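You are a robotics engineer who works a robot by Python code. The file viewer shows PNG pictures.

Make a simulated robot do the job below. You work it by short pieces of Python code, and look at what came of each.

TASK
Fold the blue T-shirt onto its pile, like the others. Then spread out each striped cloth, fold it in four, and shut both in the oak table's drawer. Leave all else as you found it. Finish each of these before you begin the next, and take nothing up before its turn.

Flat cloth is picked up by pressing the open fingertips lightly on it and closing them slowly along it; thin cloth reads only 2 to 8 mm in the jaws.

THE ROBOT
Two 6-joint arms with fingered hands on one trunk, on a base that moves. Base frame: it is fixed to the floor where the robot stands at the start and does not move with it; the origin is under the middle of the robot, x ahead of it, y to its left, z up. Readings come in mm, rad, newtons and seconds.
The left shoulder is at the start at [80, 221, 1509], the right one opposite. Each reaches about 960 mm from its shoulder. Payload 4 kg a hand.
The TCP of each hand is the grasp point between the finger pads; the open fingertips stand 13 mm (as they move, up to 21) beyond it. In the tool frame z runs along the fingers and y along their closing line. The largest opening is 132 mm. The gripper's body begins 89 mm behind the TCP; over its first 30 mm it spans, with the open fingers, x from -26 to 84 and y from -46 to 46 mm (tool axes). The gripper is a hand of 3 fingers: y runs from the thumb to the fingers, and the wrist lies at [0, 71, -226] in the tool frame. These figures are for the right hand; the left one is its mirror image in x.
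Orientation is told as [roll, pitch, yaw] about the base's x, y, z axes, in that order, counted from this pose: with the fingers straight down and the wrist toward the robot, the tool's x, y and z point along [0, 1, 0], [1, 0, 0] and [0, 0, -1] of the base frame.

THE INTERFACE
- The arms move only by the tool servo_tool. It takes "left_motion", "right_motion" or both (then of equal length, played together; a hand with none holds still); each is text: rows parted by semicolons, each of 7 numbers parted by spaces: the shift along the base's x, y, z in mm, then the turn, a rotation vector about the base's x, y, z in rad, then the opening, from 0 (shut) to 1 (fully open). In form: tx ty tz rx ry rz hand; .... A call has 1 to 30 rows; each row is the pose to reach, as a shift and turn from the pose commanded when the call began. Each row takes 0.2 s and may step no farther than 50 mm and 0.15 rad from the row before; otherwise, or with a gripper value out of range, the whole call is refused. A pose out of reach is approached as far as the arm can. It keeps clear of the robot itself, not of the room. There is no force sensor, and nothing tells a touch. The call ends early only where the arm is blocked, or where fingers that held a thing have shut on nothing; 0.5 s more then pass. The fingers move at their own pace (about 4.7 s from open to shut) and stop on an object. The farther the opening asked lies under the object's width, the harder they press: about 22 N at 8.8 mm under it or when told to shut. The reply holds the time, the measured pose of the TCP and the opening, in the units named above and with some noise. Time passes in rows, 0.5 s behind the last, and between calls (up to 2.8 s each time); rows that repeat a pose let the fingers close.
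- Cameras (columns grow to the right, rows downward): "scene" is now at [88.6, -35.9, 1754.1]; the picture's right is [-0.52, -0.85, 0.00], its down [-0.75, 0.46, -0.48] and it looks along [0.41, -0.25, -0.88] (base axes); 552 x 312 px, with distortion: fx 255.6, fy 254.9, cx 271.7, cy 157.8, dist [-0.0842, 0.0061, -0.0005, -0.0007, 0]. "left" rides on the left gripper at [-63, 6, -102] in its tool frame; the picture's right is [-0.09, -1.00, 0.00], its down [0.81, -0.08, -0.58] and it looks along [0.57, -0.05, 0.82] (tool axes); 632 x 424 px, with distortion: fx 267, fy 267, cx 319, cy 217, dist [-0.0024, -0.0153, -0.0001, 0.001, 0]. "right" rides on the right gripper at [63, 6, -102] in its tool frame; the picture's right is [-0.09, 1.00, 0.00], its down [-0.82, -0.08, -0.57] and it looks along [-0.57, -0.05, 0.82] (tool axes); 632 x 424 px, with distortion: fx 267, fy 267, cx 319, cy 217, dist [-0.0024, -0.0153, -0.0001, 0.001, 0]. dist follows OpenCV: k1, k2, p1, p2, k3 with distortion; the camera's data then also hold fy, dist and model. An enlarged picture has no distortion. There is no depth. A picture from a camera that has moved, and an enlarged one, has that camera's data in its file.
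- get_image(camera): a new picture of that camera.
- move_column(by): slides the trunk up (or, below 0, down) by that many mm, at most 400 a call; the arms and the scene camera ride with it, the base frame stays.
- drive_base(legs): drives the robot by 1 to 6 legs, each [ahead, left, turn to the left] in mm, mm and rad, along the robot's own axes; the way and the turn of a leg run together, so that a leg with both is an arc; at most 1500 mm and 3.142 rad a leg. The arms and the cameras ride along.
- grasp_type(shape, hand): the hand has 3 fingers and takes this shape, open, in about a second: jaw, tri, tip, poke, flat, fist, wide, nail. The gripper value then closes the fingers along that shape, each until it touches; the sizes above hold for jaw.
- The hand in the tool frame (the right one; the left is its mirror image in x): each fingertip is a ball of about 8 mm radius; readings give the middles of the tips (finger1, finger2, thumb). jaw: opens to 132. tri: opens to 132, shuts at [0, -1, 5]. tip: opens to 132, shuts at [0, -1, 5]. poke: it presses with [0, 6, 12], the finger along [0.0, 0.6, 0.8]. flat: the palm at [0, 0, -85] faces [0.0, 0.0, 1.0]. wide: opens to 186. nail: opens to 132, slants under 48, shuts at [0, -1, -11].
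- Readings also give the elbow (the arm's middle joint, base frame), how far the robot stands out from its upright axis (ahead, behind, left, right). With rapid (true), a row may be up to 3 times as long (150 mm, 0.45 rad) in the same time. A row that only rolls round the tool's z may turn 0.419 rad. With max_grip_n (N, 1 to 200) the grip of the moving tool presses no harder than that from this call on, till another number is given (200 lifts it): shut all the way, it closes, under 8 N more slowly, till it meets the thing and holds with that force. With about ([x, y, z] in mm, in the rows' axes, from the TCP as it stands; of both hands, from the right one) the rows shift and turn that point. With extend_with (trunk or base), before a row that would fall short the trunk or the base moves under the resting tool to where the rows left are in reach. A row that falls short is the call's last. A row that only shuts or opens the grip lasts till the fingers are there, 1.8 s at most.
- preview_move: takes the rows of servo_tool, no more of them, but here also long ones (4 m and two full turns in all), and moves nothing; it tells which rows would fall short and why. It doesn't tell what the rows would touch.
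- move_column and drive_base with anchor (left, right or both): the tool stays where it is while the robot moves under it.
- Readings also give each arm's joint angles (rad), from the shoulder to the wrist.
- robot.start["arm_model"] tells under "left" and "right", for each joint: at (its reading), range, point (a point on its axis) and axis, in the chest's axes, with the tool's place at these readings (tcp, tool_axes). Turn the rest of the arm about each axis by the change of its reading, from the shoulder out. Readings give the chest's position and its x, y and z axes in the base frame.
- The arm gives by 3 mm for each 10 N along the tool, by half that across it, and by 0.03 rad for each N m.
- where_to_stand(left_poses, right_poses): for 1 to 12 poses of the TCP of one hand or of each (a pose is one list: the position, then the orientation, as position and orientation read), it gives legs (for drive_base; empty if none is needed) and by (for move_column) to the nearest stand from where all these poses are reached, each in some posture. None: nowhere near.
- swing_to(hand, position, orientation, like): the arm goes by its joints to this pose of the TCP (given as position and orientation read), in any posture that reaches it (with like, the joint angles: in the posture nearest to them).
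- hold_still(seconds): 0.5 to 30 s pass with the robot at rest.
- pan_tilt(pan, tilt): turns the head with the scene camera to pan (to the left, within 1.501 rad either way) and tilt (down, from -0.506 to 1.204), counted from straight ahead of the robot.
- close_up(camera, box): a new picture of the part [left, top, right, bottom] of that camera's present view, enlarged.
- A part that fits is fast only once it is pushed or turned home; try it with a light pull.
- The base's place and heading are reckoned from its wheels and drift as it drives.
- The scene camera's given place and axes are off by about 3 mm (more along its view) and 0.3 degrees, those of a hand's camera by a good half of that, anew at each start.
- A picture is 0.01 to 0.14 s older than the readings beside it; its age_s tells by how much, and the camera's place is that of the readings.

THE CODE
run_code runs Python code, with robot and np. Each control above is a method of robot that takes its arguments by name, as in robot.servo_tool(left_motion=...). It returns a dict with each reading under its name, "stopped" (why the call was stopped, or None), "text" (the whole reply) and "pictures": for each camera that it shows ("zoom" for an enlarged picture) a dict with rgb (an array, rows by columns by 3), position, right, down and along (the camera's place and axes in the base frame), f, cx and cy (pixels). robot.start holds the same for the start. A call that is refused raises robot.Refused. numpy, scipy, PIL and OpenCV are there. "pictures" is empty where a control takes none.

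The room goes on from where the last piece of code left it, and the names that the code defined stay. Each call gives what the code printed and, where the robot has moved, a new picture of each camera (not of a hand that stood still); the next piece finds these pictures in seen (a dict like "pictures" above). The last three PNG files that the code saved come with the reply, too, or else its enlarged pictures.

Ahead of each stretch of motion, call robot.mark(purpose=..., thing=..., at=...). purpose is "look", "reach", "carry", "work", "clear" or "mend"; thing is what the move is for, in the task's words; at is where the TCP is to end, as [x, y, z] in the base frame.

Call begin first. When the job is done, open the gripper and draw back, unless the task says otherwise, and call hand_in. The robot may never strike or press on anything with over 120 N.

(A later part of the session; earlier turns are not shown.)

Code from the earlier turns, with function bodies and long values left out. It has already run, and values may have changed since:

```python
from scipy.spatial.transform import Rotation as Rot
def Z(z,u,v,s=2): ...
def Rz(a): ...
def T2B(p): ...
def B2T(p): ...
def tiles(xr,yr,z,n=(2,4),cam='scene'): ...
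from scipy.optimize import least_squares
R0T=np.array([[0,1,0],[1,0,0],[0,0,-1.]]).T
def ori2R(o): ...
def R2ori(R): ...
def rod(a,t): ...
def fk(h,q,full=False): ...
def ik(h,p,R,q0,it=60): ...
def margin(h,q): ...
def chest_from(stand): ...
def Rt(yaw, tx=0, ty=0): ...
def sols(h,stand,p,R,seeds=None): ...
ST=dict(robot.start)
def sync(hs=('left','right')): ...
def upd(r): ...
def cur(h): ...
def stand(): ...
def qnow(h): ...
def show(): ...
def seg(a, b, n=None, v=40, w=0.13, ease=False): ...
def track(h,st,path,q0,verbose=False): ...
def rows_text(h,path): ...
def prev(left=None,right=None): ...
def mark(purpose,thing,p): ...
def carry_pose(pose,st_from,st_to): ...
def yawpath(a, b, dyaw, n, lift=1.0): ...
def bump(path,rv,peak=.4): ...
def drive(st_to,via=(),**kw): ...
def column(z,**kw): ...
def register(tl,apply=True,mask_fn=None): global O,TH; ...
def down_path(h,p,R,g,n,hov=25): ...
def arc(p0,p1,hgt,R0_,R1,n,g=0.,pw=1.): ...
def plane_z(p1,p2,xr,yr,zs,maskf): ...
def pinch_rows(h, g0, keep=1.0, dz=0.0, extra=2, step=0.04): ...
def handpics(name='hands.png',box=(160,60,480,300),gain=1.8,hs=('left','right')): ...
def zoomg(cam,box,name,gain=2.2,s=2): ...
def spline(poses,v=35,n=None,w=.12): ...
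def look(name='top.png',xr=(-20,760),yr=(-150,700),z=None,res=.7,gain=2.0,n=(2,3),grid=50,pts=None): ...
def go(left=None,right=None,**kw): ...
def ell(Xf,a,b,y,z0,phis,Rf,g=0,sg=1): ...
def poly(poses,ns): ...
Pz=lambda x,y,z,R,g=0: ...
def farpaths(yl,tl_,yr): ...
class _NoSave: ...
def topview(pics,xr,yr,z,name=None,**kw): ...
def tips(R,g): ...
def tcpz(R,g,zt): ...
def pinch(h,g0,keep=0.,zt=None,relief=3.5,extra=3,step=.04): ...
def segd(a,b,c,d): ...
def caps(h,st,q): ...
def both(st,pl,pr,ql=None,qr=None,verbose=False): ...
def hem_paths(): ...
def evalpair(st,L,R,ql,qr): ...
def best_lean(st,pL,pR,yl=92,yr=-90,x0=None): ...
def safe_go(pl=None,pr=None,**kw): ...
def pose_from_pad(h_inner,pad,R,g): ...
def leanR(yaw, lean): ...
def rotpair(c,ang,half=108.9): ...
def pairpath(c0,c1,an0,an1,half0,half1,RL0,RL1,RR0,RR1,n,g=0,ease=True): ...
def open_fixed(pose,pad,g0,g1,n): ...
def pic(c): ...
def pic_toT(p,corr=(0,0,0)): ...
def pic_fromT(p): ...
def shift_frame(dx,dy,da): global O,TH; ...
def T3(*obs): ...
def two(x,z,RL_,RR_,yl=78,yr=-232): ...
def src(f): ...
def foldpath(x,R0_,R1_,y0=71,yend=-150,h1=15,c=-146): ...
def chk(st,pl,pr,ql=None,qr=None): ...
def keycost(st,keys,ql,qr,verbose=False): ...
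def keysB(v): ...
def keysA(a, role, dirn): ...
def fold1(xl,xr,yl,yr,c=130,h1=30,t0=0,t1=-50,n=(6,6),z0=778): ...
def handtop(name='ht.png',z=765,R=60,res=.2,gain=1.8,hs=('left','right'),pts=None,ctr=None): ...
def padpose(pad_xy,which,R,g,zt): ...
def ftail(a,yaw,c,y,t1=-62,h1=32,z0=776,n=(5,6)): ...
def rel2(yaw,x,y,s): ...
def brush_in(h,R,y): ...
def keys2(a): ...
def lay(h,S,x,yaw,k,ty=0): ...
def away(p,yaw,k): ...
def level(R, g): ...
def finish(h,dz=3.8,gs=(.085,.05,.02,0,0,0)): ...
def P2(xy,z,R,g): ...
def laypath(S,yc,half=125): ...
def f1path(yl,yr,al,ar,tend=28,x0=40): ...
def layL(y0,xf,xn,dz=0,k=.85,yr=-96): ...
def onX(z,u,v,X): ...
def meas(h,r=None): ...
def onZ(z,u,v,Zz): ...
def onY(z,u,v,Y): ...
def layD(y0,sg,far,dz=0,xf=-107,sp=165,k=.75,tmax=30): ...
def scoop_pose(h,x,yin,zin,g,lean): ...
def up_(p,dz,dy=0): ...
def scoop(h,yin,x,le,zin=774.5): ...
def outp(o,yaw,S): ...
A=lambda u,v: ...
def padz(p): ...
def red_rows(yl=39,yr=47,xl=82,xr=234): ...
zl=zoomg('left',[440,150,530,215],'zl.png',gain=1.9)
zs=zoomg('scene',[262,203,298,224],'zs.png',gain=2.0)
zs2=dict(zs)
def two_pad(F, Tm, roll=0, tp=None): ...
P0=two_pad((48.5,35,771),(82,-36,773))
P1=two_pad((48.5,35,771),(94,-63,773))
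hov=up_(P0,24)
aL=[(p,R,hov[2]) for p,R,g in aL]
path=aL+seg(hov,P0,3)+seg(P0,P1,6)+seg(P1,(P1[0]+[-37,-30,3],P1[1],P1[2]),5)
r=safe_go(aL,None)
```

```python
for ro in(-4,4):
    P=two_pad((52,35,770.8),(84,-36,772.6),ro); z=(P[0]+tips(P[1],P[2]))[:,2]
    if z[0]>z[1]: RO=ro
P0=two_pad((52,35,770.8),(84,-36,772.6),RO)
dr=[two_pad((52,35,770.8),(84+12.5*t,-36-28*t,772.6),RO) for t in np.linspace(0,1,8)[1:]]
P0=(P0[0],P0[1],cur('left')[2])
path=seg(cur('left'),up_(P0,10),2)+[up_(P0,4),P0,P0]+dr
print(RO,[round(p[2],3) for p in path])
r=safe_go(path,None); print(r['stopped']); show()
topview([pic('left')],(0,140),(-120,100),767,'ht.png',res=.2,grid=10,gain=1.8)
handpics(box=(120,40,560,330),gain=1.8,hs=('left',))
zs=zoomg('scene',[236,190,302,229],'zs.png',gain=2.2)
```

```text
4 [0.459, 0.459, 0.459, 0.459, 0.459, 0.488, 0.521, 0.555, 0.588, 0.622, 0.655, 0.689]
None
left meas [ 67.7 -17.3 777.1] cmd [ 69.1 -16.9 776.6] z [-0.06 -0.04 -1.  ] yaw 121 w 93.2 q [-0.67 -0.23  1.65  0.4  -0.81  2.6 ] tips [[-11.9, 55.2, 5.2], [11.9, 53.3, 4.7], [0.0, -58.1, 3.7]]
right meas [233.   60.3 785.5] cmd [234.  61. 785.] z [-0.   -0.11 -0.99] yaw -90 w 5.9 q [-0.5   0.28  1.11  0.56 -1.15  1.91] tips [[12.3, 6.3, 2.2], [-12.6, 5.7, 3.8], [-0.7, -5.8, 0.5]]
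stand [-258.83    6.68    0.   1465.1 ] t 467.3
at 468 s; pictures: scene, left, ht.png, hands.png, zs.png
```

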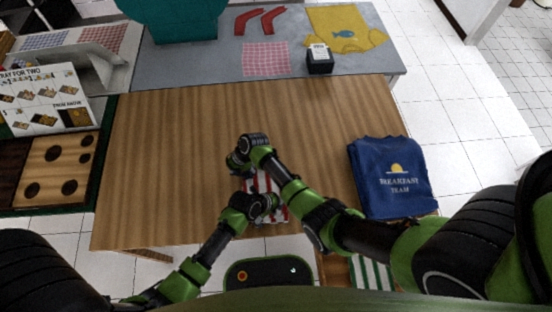

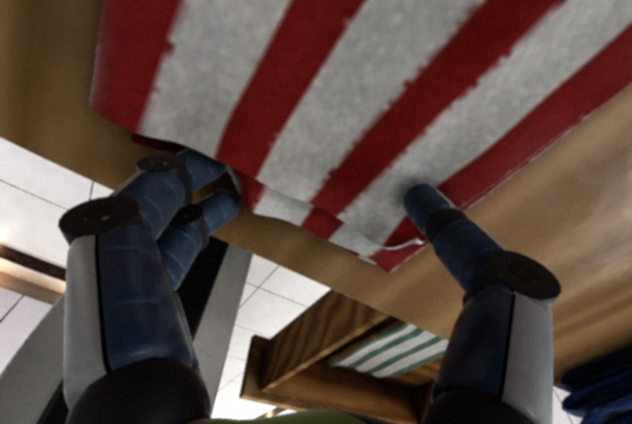

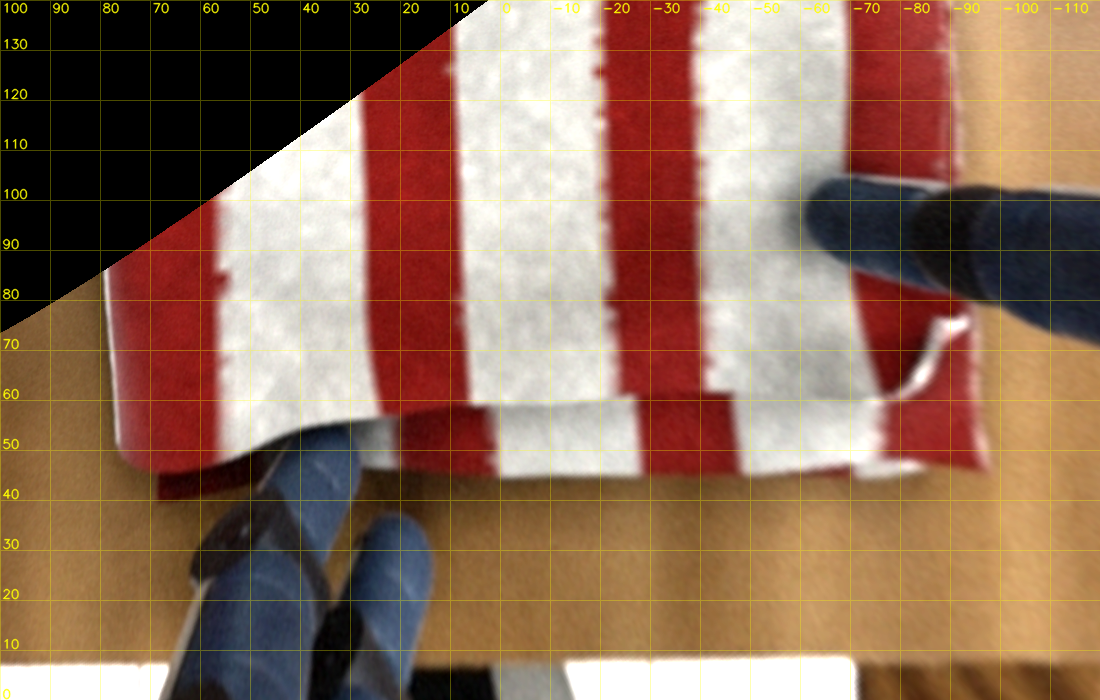

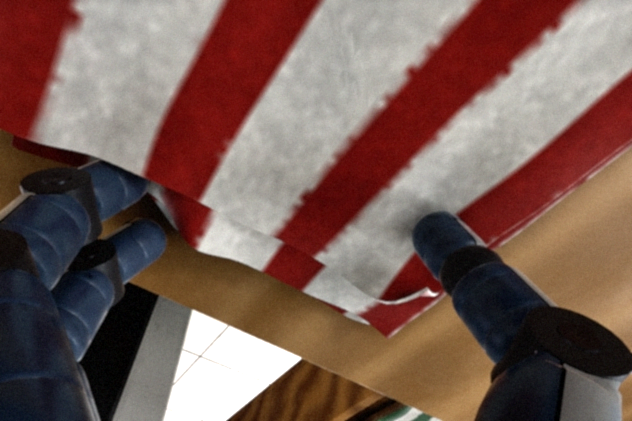

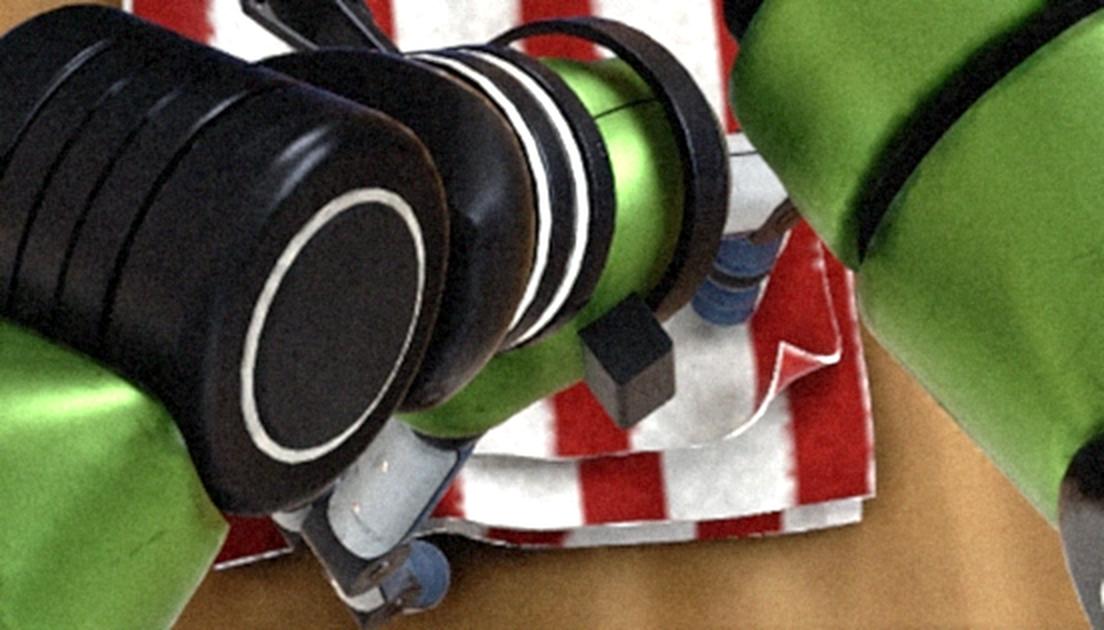

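```python
c=cur('left'); g=c[2]
sh=lambda dx,dy,dz:(c[0]+np.array([dx,dy,dz]),c[1],g)
st=[sh(0,0,2.5),sh(-6,-4.5,3),sh(-13,-10,3),sh(-20,-15,3),sh(-27,-20,3),sh(-34,-25,4),sh(-40,-29,10),sh(-43,-28,26)]
hovL=up_(scoop_pose('left',84,34,773,.32,-2),50)
back=spline([st[-1],(np.array([40,5,832.]),seg(st[-1],hovL,2)[0][1],.32),hovL],n=8)
back=[(p,R,.32) for p,R,_ in back]
path=st+back
both(stand(),path,[cur('right')]*len(path),qnow('left'),qnow('right'))
r=safe_go(path,None); print(r['stopped']); show()
topview([pic('left')],(0,160),(-120,120),767,'ht.png',res=.22,grid=10,gain=1.8)
zs=zoomg('scene',[236,190,302,229],'zs.png',gain=2.2)
```

```text
left err 0.0 margin [1.03 0.83 0.68 2.15 0.66 0.15] |q6|min 0.77 dq 0.14 elbow z 1091 elbow |y| behind None
   right err 0.0 margin [1.37 1.44 1.06 2.29 0.87 1.11] |q6|min 1.14 dq 0.0 elbow z 1117 elbow |y| behind None
   clear 6 at 7 of 16
None
left meas [ 82.6  63.5 826.6] cmd [ 84.   64.2 826. ] z [-0.   -0.03 -1.  ] yaw 90 w 42.9 q [-0.32 -0.27  1.83  0.71 -1.35  1.8 ] tips [[-12.3, 29.0, 5.1], [11.0, 28.2, 6.1], [0.0, -30.4, 4.2]]
right meas [233.3  60.4 785.3] cmd [234.  61. 785.] z [-0.   -0.11 -0.99] yaw -90 w 5.9 q [-0.5   0.28  1.11  0.56 -1.15  1.91] tips [[12.3, 6.3, 2.2], [-12.6, 5.7, 3.8], [-0.7, -5.8, 0.5]]
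stand [-258.33    6.77    0.   1465.1 ] t 471.8
at 472 s; pictures: scene, left, ht.png, zs.png
```

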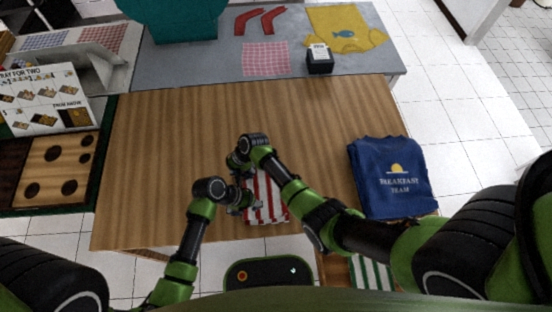

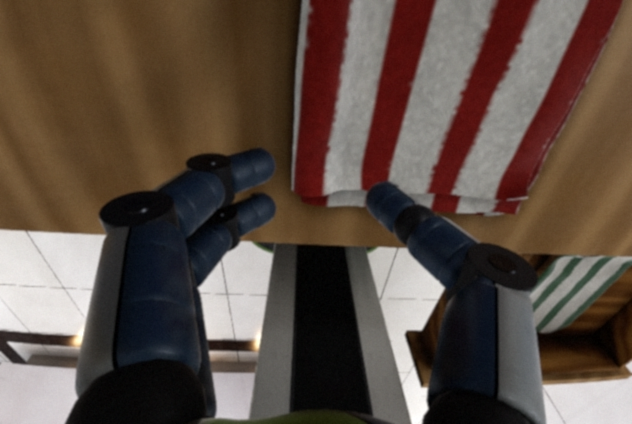

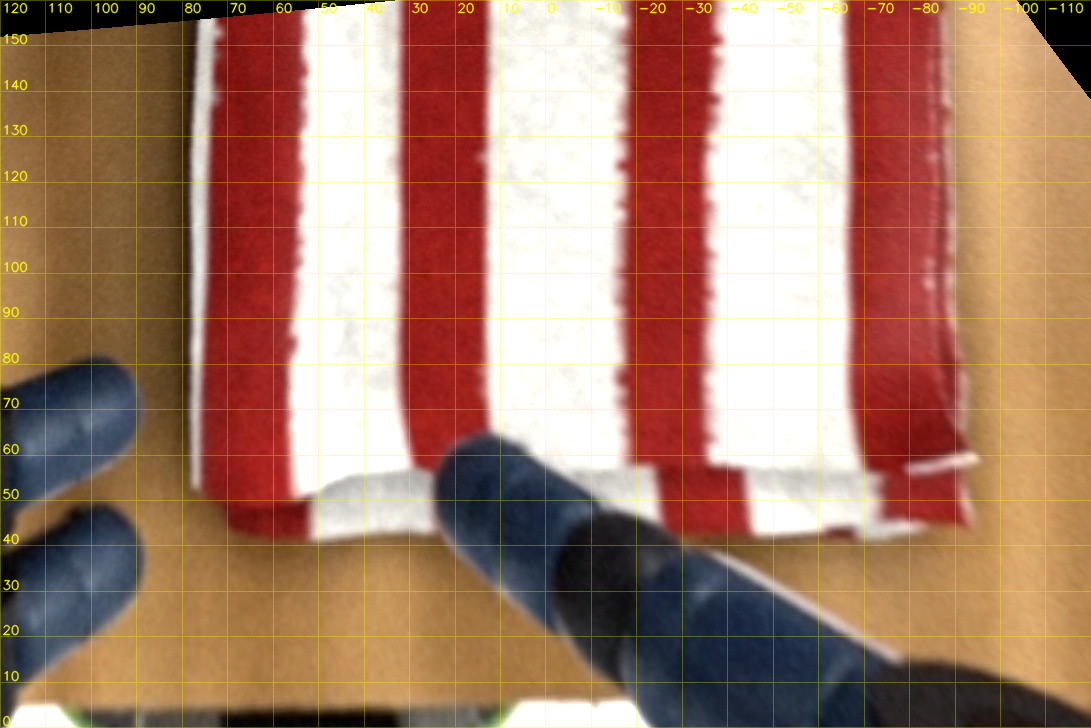

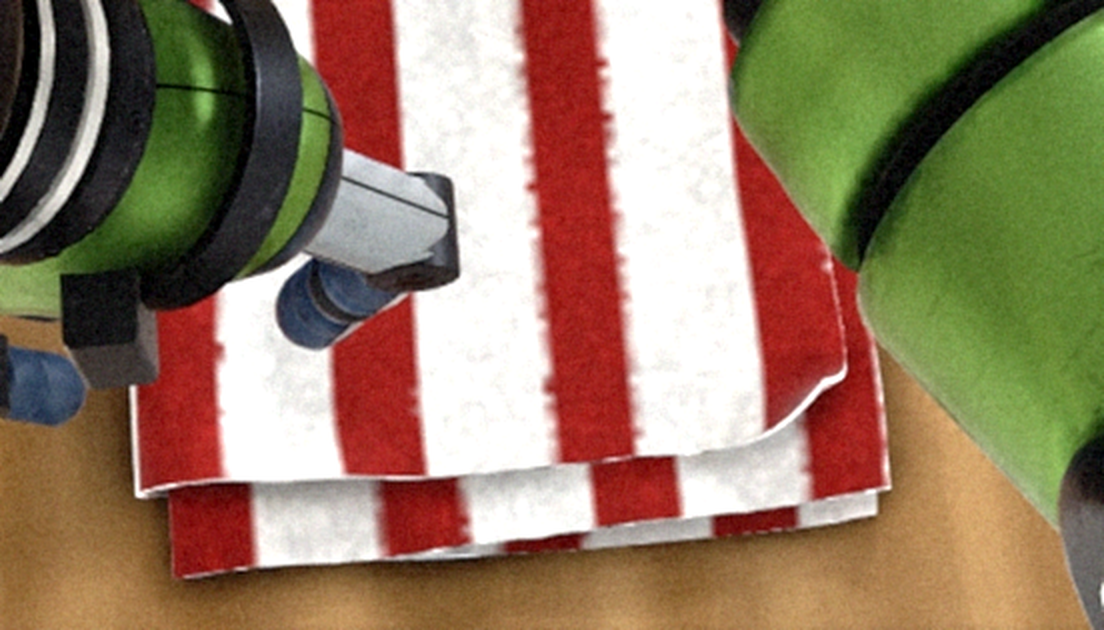

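```python
def sc2(h,x,yin,yout,zin,zout):
    g=(yout-yin-17)/132
    f=lambda le:(lambda t:(t[:2].mean(0) if h=='left' else t[2])[2]-zout)((lambda p:p[0]+tips(p[1],p[2]))(scoop_pose(h,x,yin,zin,g,le)))
    from scipy.optimize import brentq
    return scoop_pose(h,x,yin,zin,g,brentq(f,-25,25))
bL=sc2('left',82,31,94,772.6,770.8); bR=sc2('right',230,35,95,772.6,770.8)
R0=cur('right'); hR=up_(bR,22); hL=up_(bL,22)
pr=[]
for i,t in enumerate((.0,.2,.4,.6,.8,1.,1.)):
    g=[.1,.15,.2,.25,.29,hR[2],hR[2]][i]
    q=seg(R0,hR,100)[max(0,int(t*100)-1)]
    pr.append((q[0],q[1],g))
pl=[cur('left')[:2]+(hL[2],)]*2+seg(cur('left'),hL,5)
both(stand(),pl+[bL],pr+[bR],qnow('left'),qnow('right'))
mark('reach','folded red striped cloth',bR[0])
r=safe_go(pl,pr); print(r['stopped']); show()
handtop(z=770,R=60)
handpics()
```

```text
left err 0.0 margin [1.53 0.89 0.75 2.15 0.66 1.21] |q6|min 1.23 dq 0.08 elbow z 1092 elbow |y| behind None
   right err 0.0 margin [1.37 1.4  1.05 2.21 0.84 1.11] |q6|min 1.11 dq 0.1 elbow z 1112 elbow |y| behind None
   clear 10 at 0 of 8
None
left meas [ 80.9  62.5 798.3] cmd [ 82.   63.1 798.1] z [-0.   -0.01 -1.  ] yaw 90 w 44.8 q [-0.34 -0.26  1.74  0.7  -1.28  1.77] tips [[-12.0, 31.1, 5.3], [12.2, 30.6, 5.7], [0.2, -32.7, 5.3]]
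right meas [228.9  64.5 798.8] cmd [230.   64.7 798.2] z [-0.   -0.04 -1.  ] yaw -90 w 42.2 q [-0.48  0.24  1.2   0.62 -1.17  1.89] tips [[11.9, 28.9, 5.5], [-12.1, 29.0, 4.9], [0.5, -31.1, 4.5]]
stand [-258.7     6.63    0.   1465.1 ] t 474.1
at 474 s; pictures: scene, right, left, ht.png, hands.png
```

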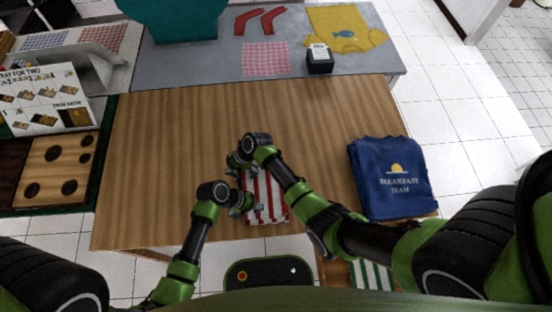

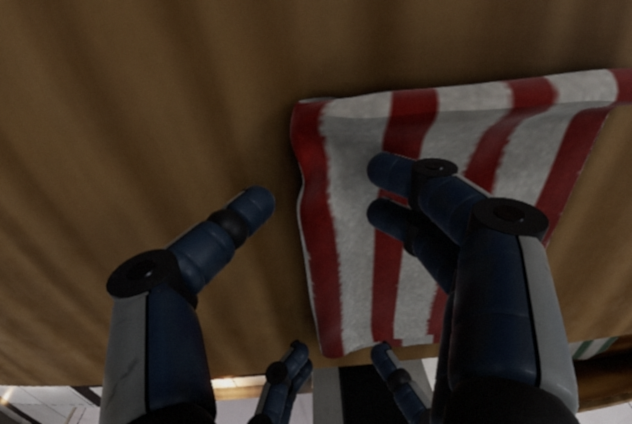

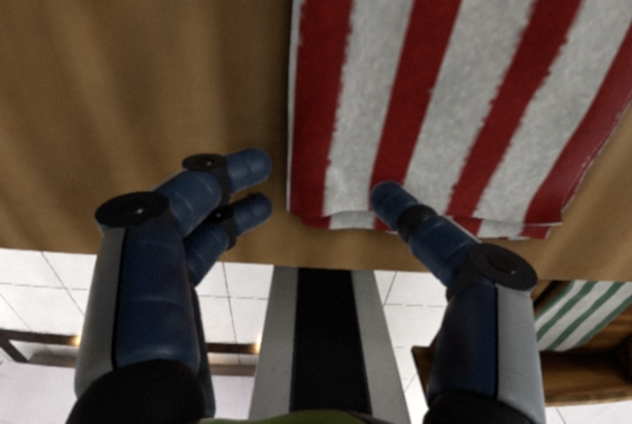

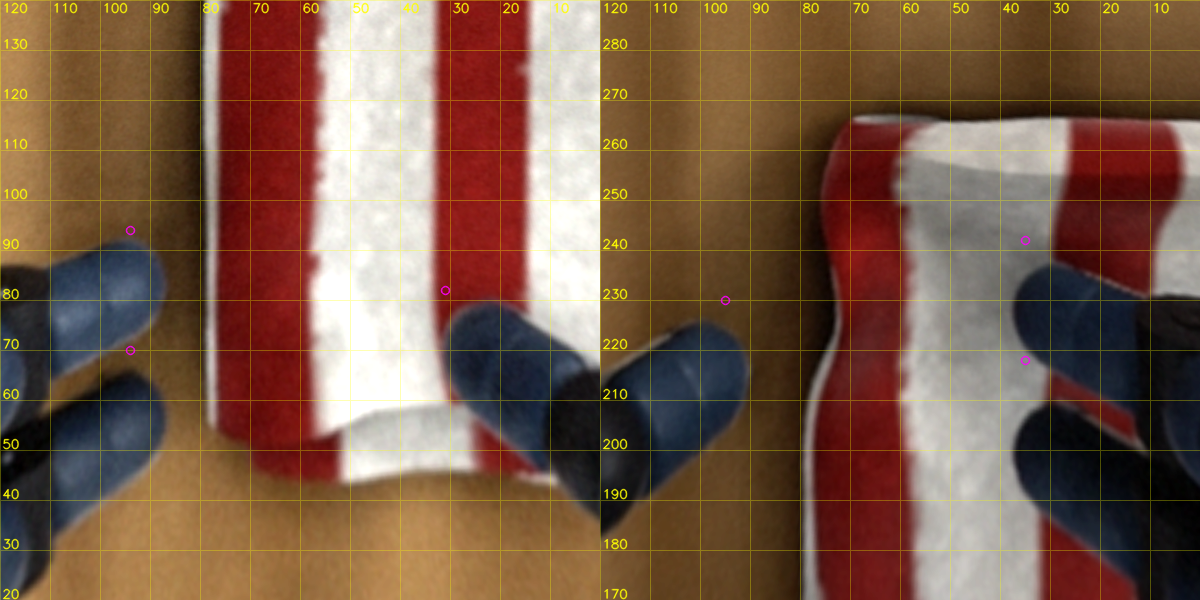

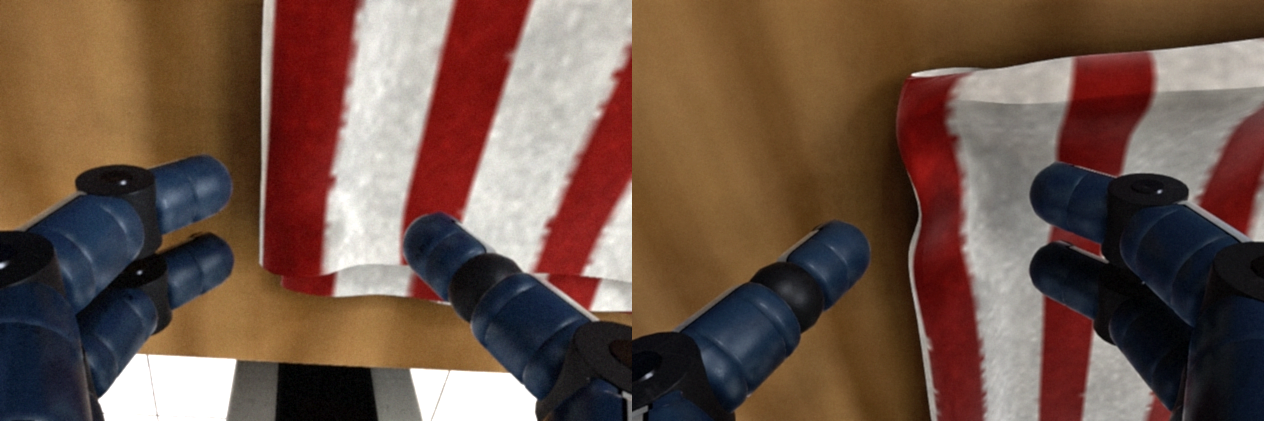

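```python
YL,YR=31,32
bL=sc2('left',82,YL,YL+63,772.6,770.8); bR=sc2('right',230,YR,YR+60,772.6,770.8)
bL=(bL[0],bL[1],cur('left')[2]); bR=(bR[0],bR[1],cur('right')[2])
pl=[up_(bL,11),up_(bL,4),bL,bL]+[sc2('left',82,YL,YL+d,772.6,zo) for d,zo in[(58.5,770.8),(54,770.8),(49.5,771),(45,771.5),(41,772.3)]]
pr=[up_(bR,11),up_(bR,4),bR,bR]+[sc2('right',230,YR,YR+d,772.6,zo) for d,zo in[(56,770.8),(52,770.8),(48,771),(44.5,771.5),(41,772.3)]]
r=safe_go(pl,pr,max_grip_n=18); print(r['stopped']); show()
handpics(box=(220,90,440,270))
zs=zoomg('scene',[236,190,302,229],'zs.png',gain=2.2)
```

```text
None
left meas [ 80.5  51.5 777.2] cmd [ 82.   52.  776.9] z [-0.    0.01 -1.  ] yaw 90 w 15.9 q [-0.4  -0.23  1.66  0.67 -1.21  1.79] tips [[-12.2, 13.0, 4.2], [11.6, 12.1, 4.0], [0.1, -11.8, 1.7]]
right meas [228.6  51.6 777.4] cmd [230.   52.1 776.9] z [-0.   -0.02 -1.  ] yaw -90 w 16.3 q [-0.45  0.24  1.13  0.67 -1.13  1.81] tips [[11.9, 11.2, 2.9], [-11.1, 12.5, 2.7], [-0.5, -11.3, 1.0]]
stand [-258.87    6.78    0.   1465.1 ] t 476.6
at 477 s; pictures: scene, right, left, hands.png, zs.png
```

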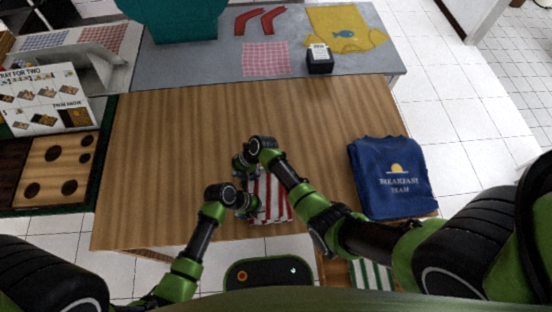

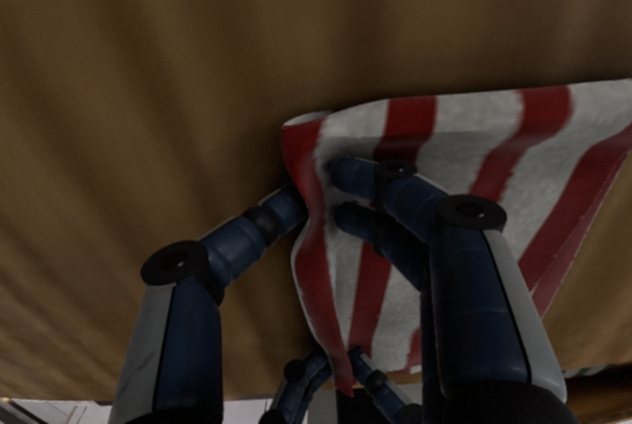

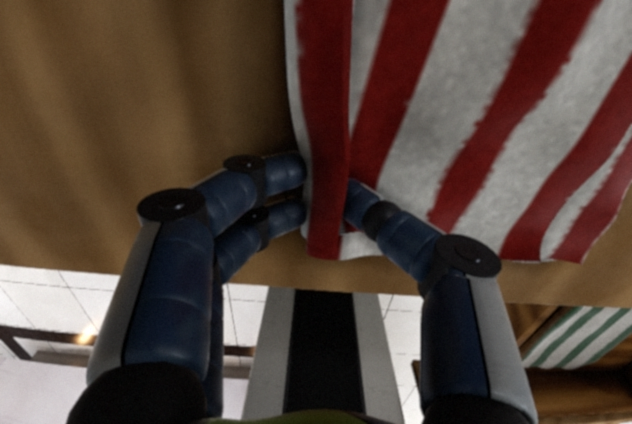

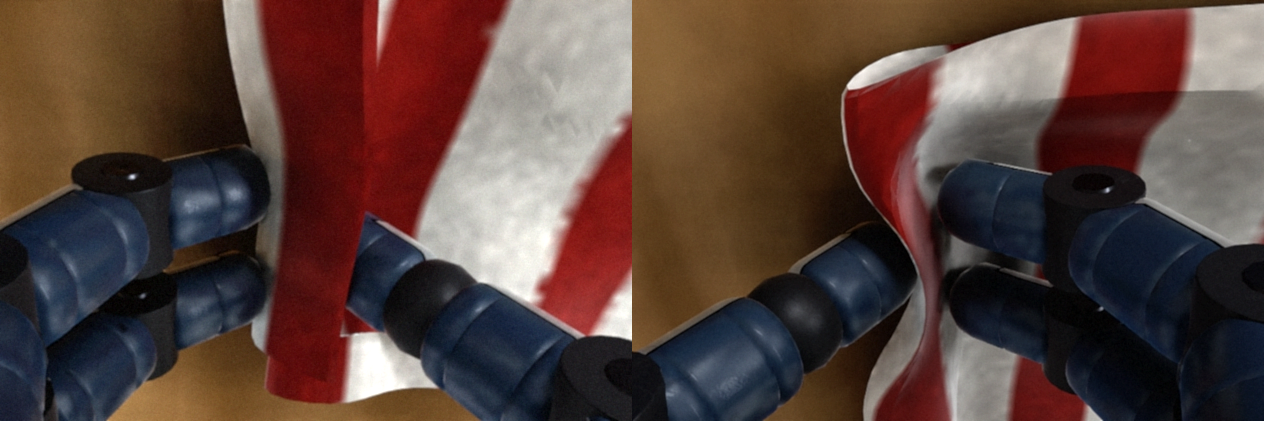

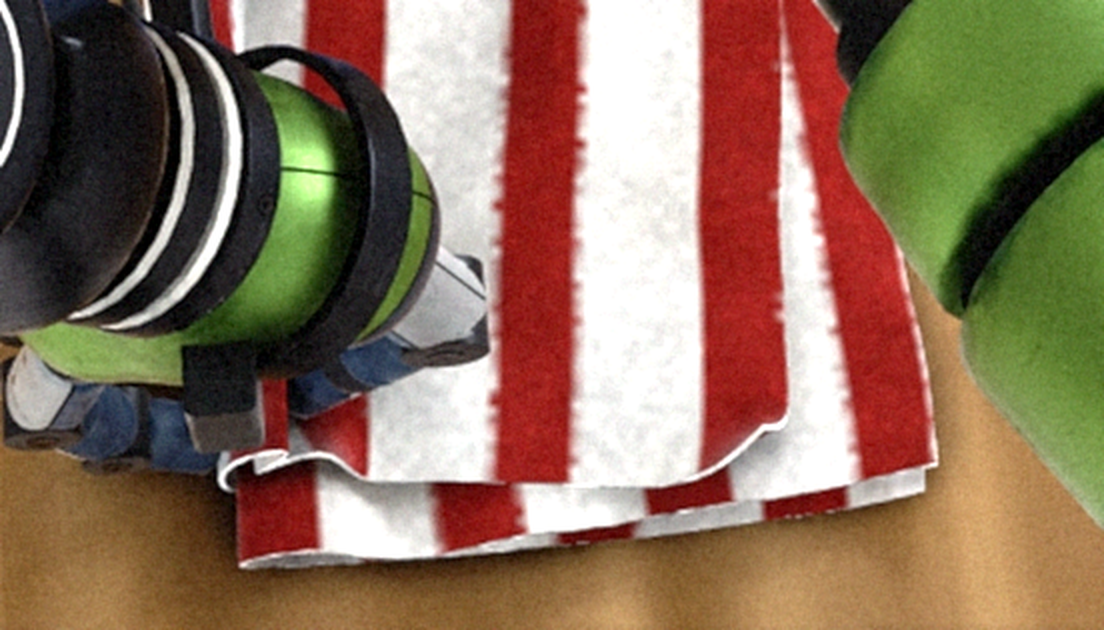

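```python
t=look('top.png',xr=(0,340),yr=(-160,160),z=772,res=.35,n=(2,2),gain=2.0)
zr=zoomg('right',[260,100,400,280],'zr.png',gain=3.0)
zs=zoomg('scene',[240,207,270,226],'zs.png',gain=2.2)
print({k:v for k,v in ST.items() if 'grip' in k or 'finger' in k})
```

```text
{'left_grip_width': 15.9, 'left_fingertips': [[-12.2, 13.0, 4.2], [11.6, 12.1, 4.0], [0.1, -11.8, 1.7]], 'right_grip_width': 16.3, 'right_fingertips': [[11.9, 11.2, 2.9], [-11.1, 12.5, 2.7], [-0.5, -11.3, 1.0]]}
at 477 s; pictures: top.png, zr.png, zs.png
```

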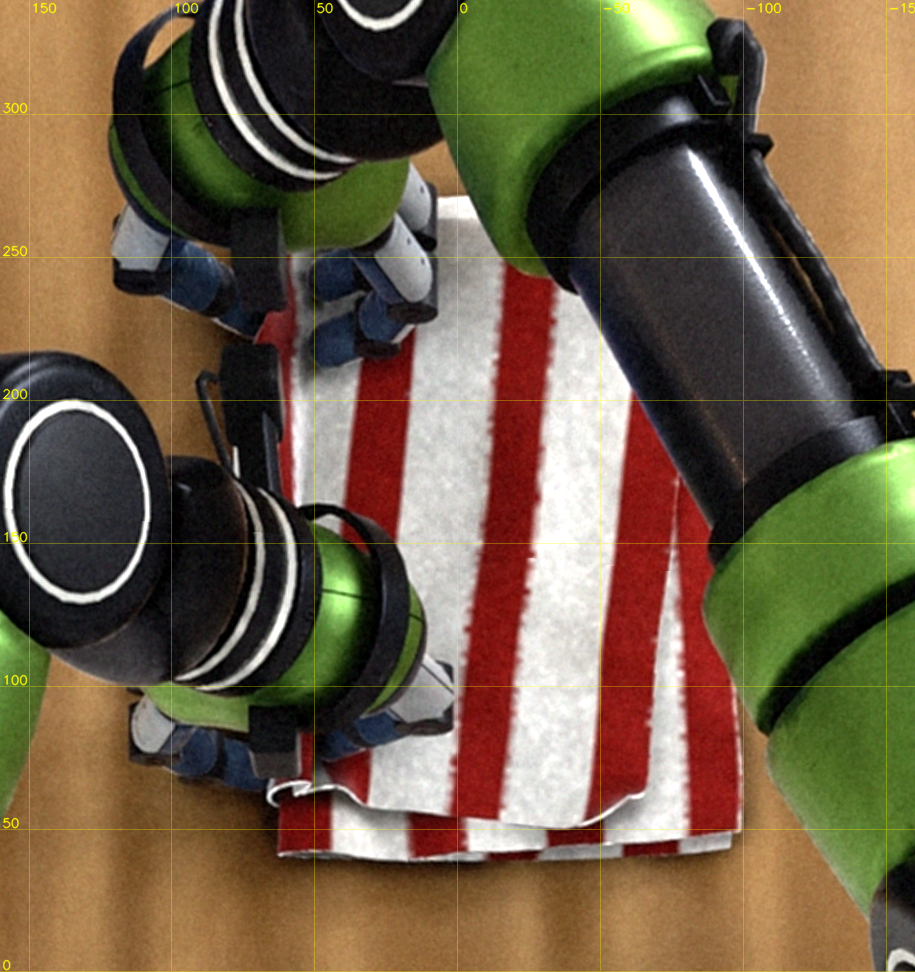

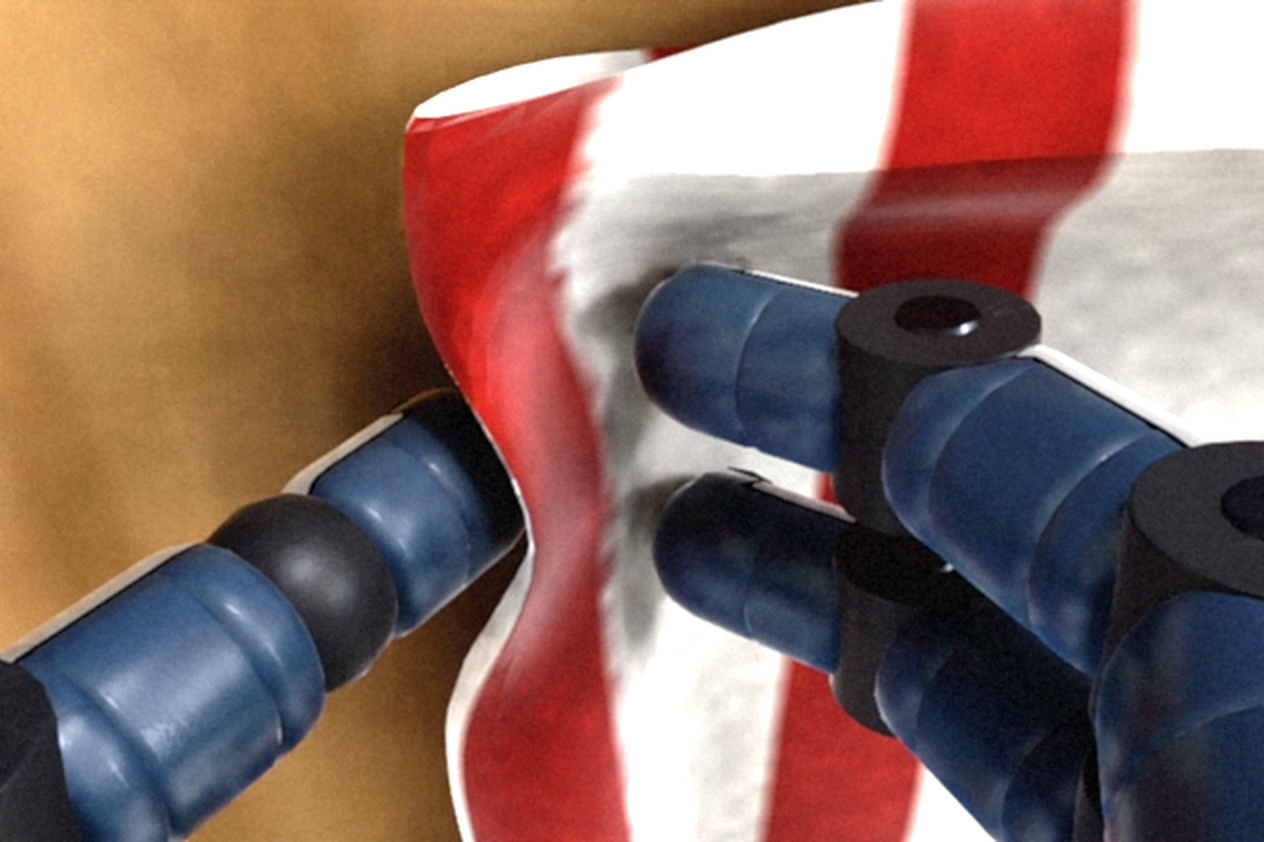

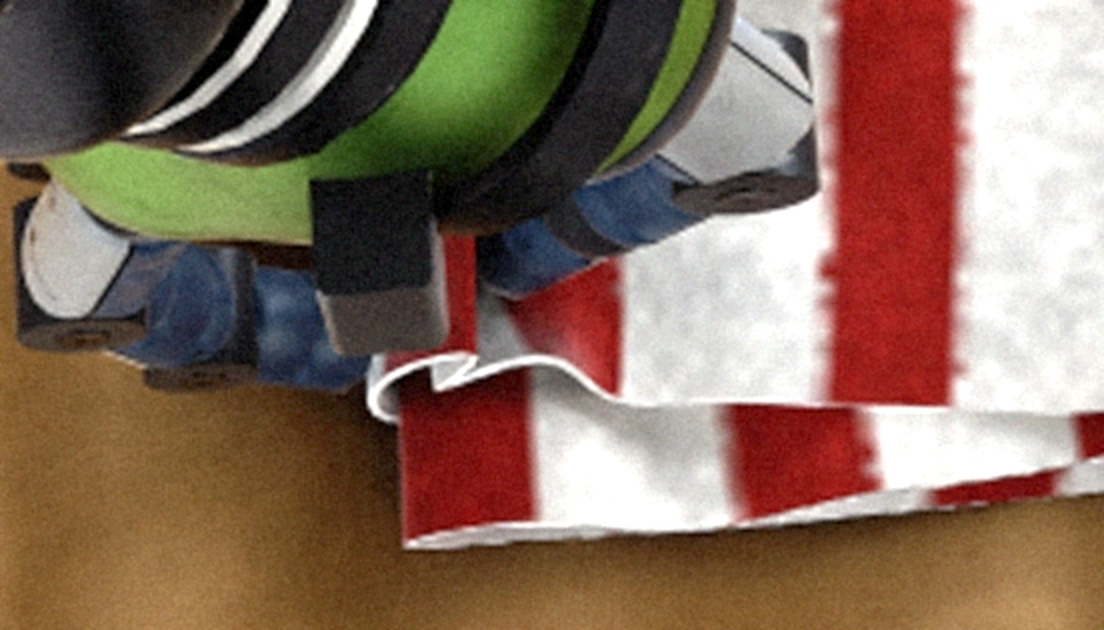

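```python
R0=cur('right'); L0=cur('left')
pr=[Pz(230,y,z,Rt(-90,t),g) for y,z,t,g in[(50.5,778.5,0,.13),(49.5,780.5,2,.09),(49,782,2,0),(49,782.5,2,0),(49,782.5,2,0)]]
pl=[Pz(82,y,z,Rt(90,t),g) for y,z,t,g in[(52,780,0,L0[2]),(54,781,0,.225),(57,782,0,.27),(60,783,0,.315),(62,785,0,.36),(63,794,0,.4)]]
hov=up_(two_pad((50,32,770.8),(82,-42,772.6),4),30)
more=spline([pl[-1],(np.array([74,45,816.]),seg(pl[-1],hov,3)[0][1],hov[2]),hov],n=7)
pl+=[(p,R,hov[2]) for p,R,g in more]
pr+=[pr[-1]]*(len(pl)-len(pr))
both(stand(),pl,pr,qnow('left'),qnow('right'))
mark('mend','top layer of the red striped cloth',hov[0])
r=safe_go(pl,pr,max_grip_n=18); print(r['stopped']); show()
topview([pic('left')],(0,140),(-120,100),767,'ht.png',res=.2,grid=10,gain=1.8,pts=[(50,32),(82,-42)])
handpics(box=(120,20,560,310),gain=1.8)
zs=zoomg('scene',[236,190,302,229],'zs.png',gain=2.2)
```

```text
left err 0.0 margin [1.21 0.86 0.76 2.17 0.74 0.34] |q6|min 0.88 dq 0.15 elbow z 1091 elbow |y| behind None
   right err 0.0 margin [1.43 1.38 1.09 2.12 0.86 1.22] |q6|min 1.14 dq 0.04 elbow z 1109 elbow |y| behind None
   clear 12 at 0 of 13
None
left meas [ 59.4  -9.2 807.3] cmd [ 60.9  -7.6 806.6] z [-0.05 -0.04 -1.  ] yaw 122 w 62.2 q [-0.67 -0.28  1.78  0.36 -0.88  2.67] tips [[-12.3, 39.0, 4.7], [12.3, 39.1, 4.9], [-0.2, -40.6, 4.6]]
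right meas [229.1  48.3 782.4] cmd [230.   49.  782.5] z [ 0.    0.03 -1.  ] yaw -90 w 10.0 q [-0.42  0.22  1.17  0.73 -1.15  1.77] tips [[12.3, 9.6, 4.5], [-11.3, 9.4, 2.9], [0.3, -6.9, 0.3]]
stand [-258.85    6.46    0.   1465.1 ] t 480.3
at 480 s; pictures: scene, right, left, ht.png, hands.png, zs.png
```

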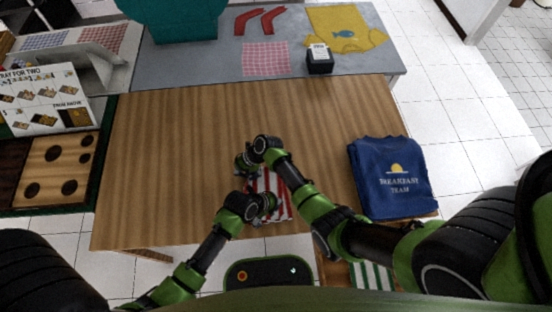

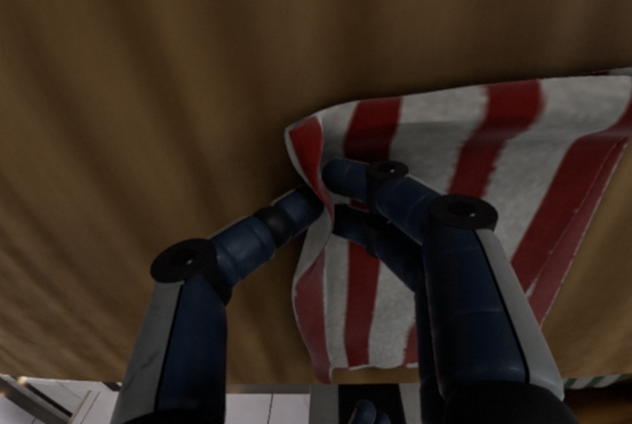

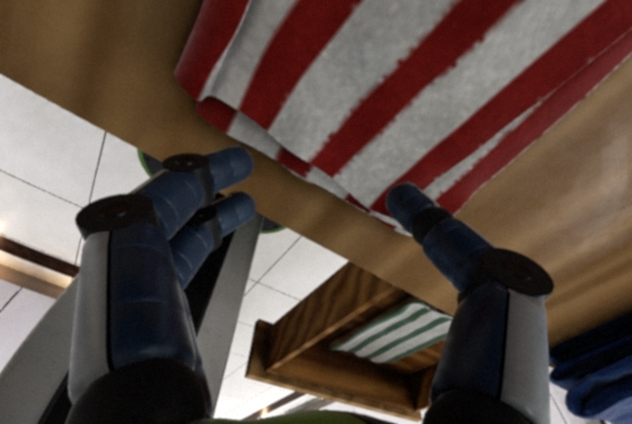

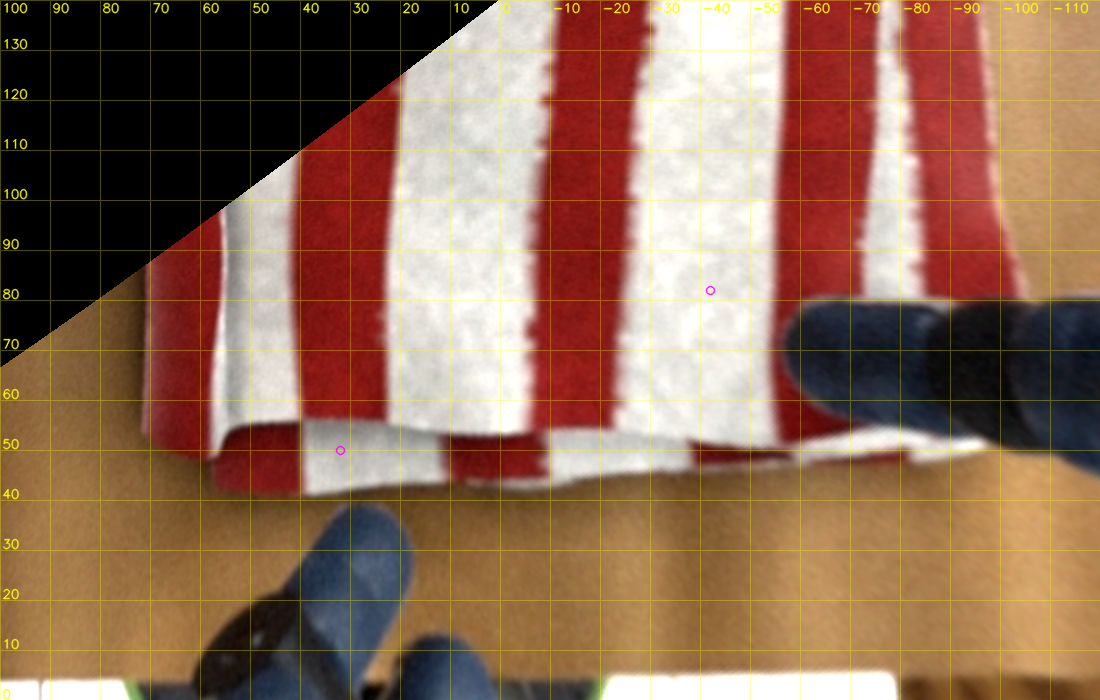

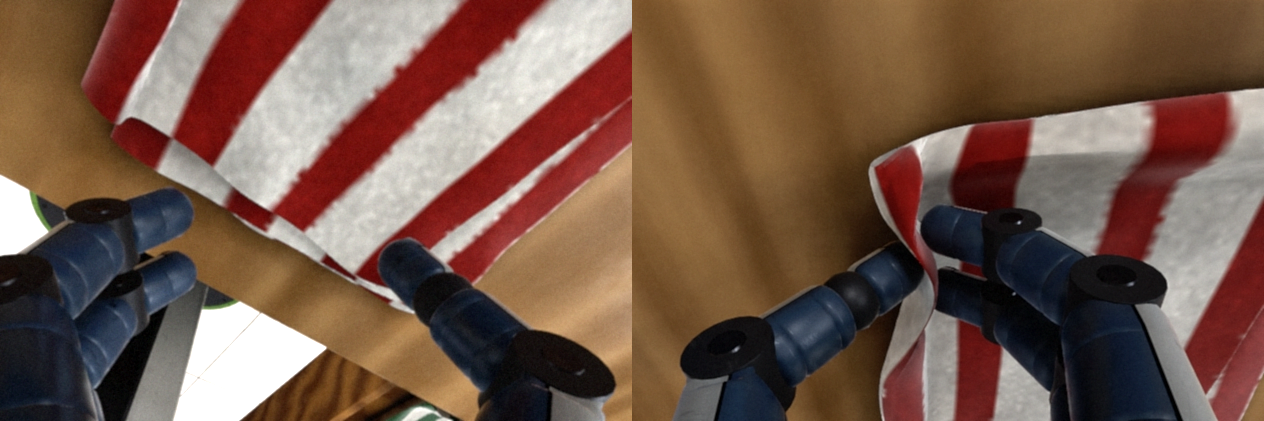

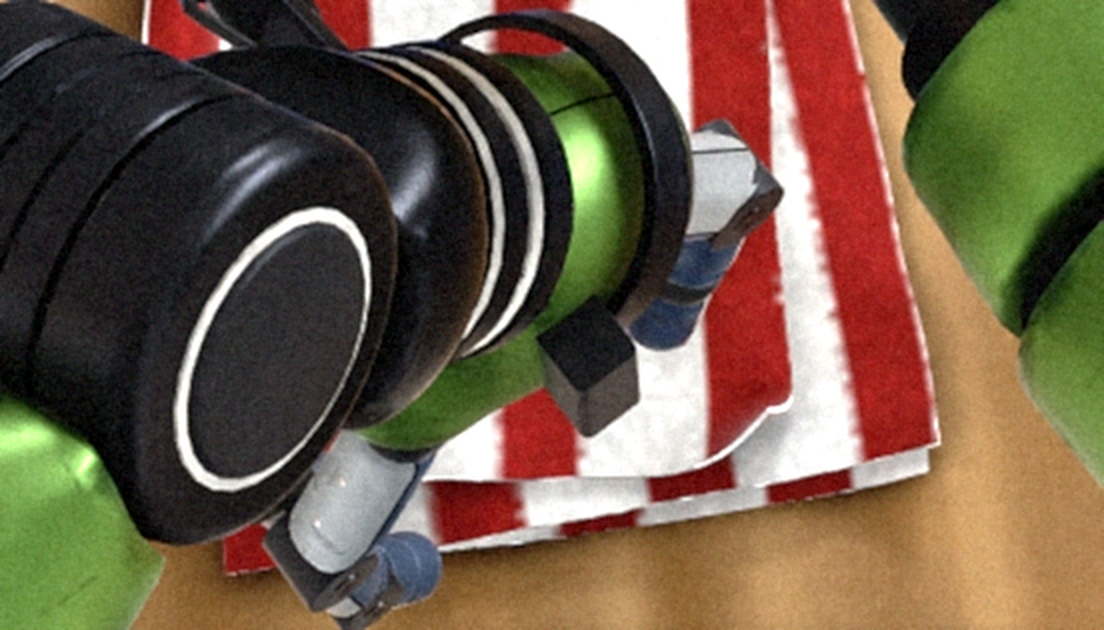

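```python
P0=two_pad((50,30,770.8),(82,-43,772.8),4); P0=(P0[0],P0[1],cur('left')[2])
dr=[two_pad((50-.5*t,30+9*t,770.8),(82+9.5*t,-43-21*t,772.8),4) for t in np.linspace(0,1,8)[1:]]
path=seg(cur('left'),up_(P0,10),2)+[up_(P0,4),P0,P0]+dr
print([round(p[2],3) for p in path])
r=safe_go(path,None); print(r['stopped']); show()
topview([pic('left')],(0,140),(-120,100),767,'ht.png',res=.2,grid=10,gain=1.8)
handpics(box=(60,20,560,330),gain=1.8)
zs=zoomg('scene',[236,190,302,229],'zs.png',gain=2.2)
```

```text
[0.475, 0.475, 0.475, 0.475, 0.475, 0.503, 0.537, 0.572, 0.606, 0.64, 0.675, 0.709]
None
left meas [ 63.9 -15.5 777.6] cmd [ 65.3 -14.7 776.7] z [-0.06 -0.03 -1.  ] yaw 118 w 86.2 q [-0.66 -0.23  1.65  0.44 -0.83  2.55] tips [[-12.2, 53.2, 4.5], [12.4, 49.2, 5.4], [0.0, -50.9, 3.9]]
right meas [229.1  48.5 782.7] cmd [230.   49.  782.5] z [ 0.    0.03 -1.  ] yaw -90 w 10.0 q [-0.42  0.21  1.17  0.73 -1.15  1.77] tips [[12.3, 9.6, 4.5], [-11.3, 9.4, 2.9], [0.3, -6.9, 0.3]]
stand [-258.82    6.37    0.   1465.1 ] t 483.3
at 484 s; pictures: scene, left, ht.png, hands.png, zs.png
```

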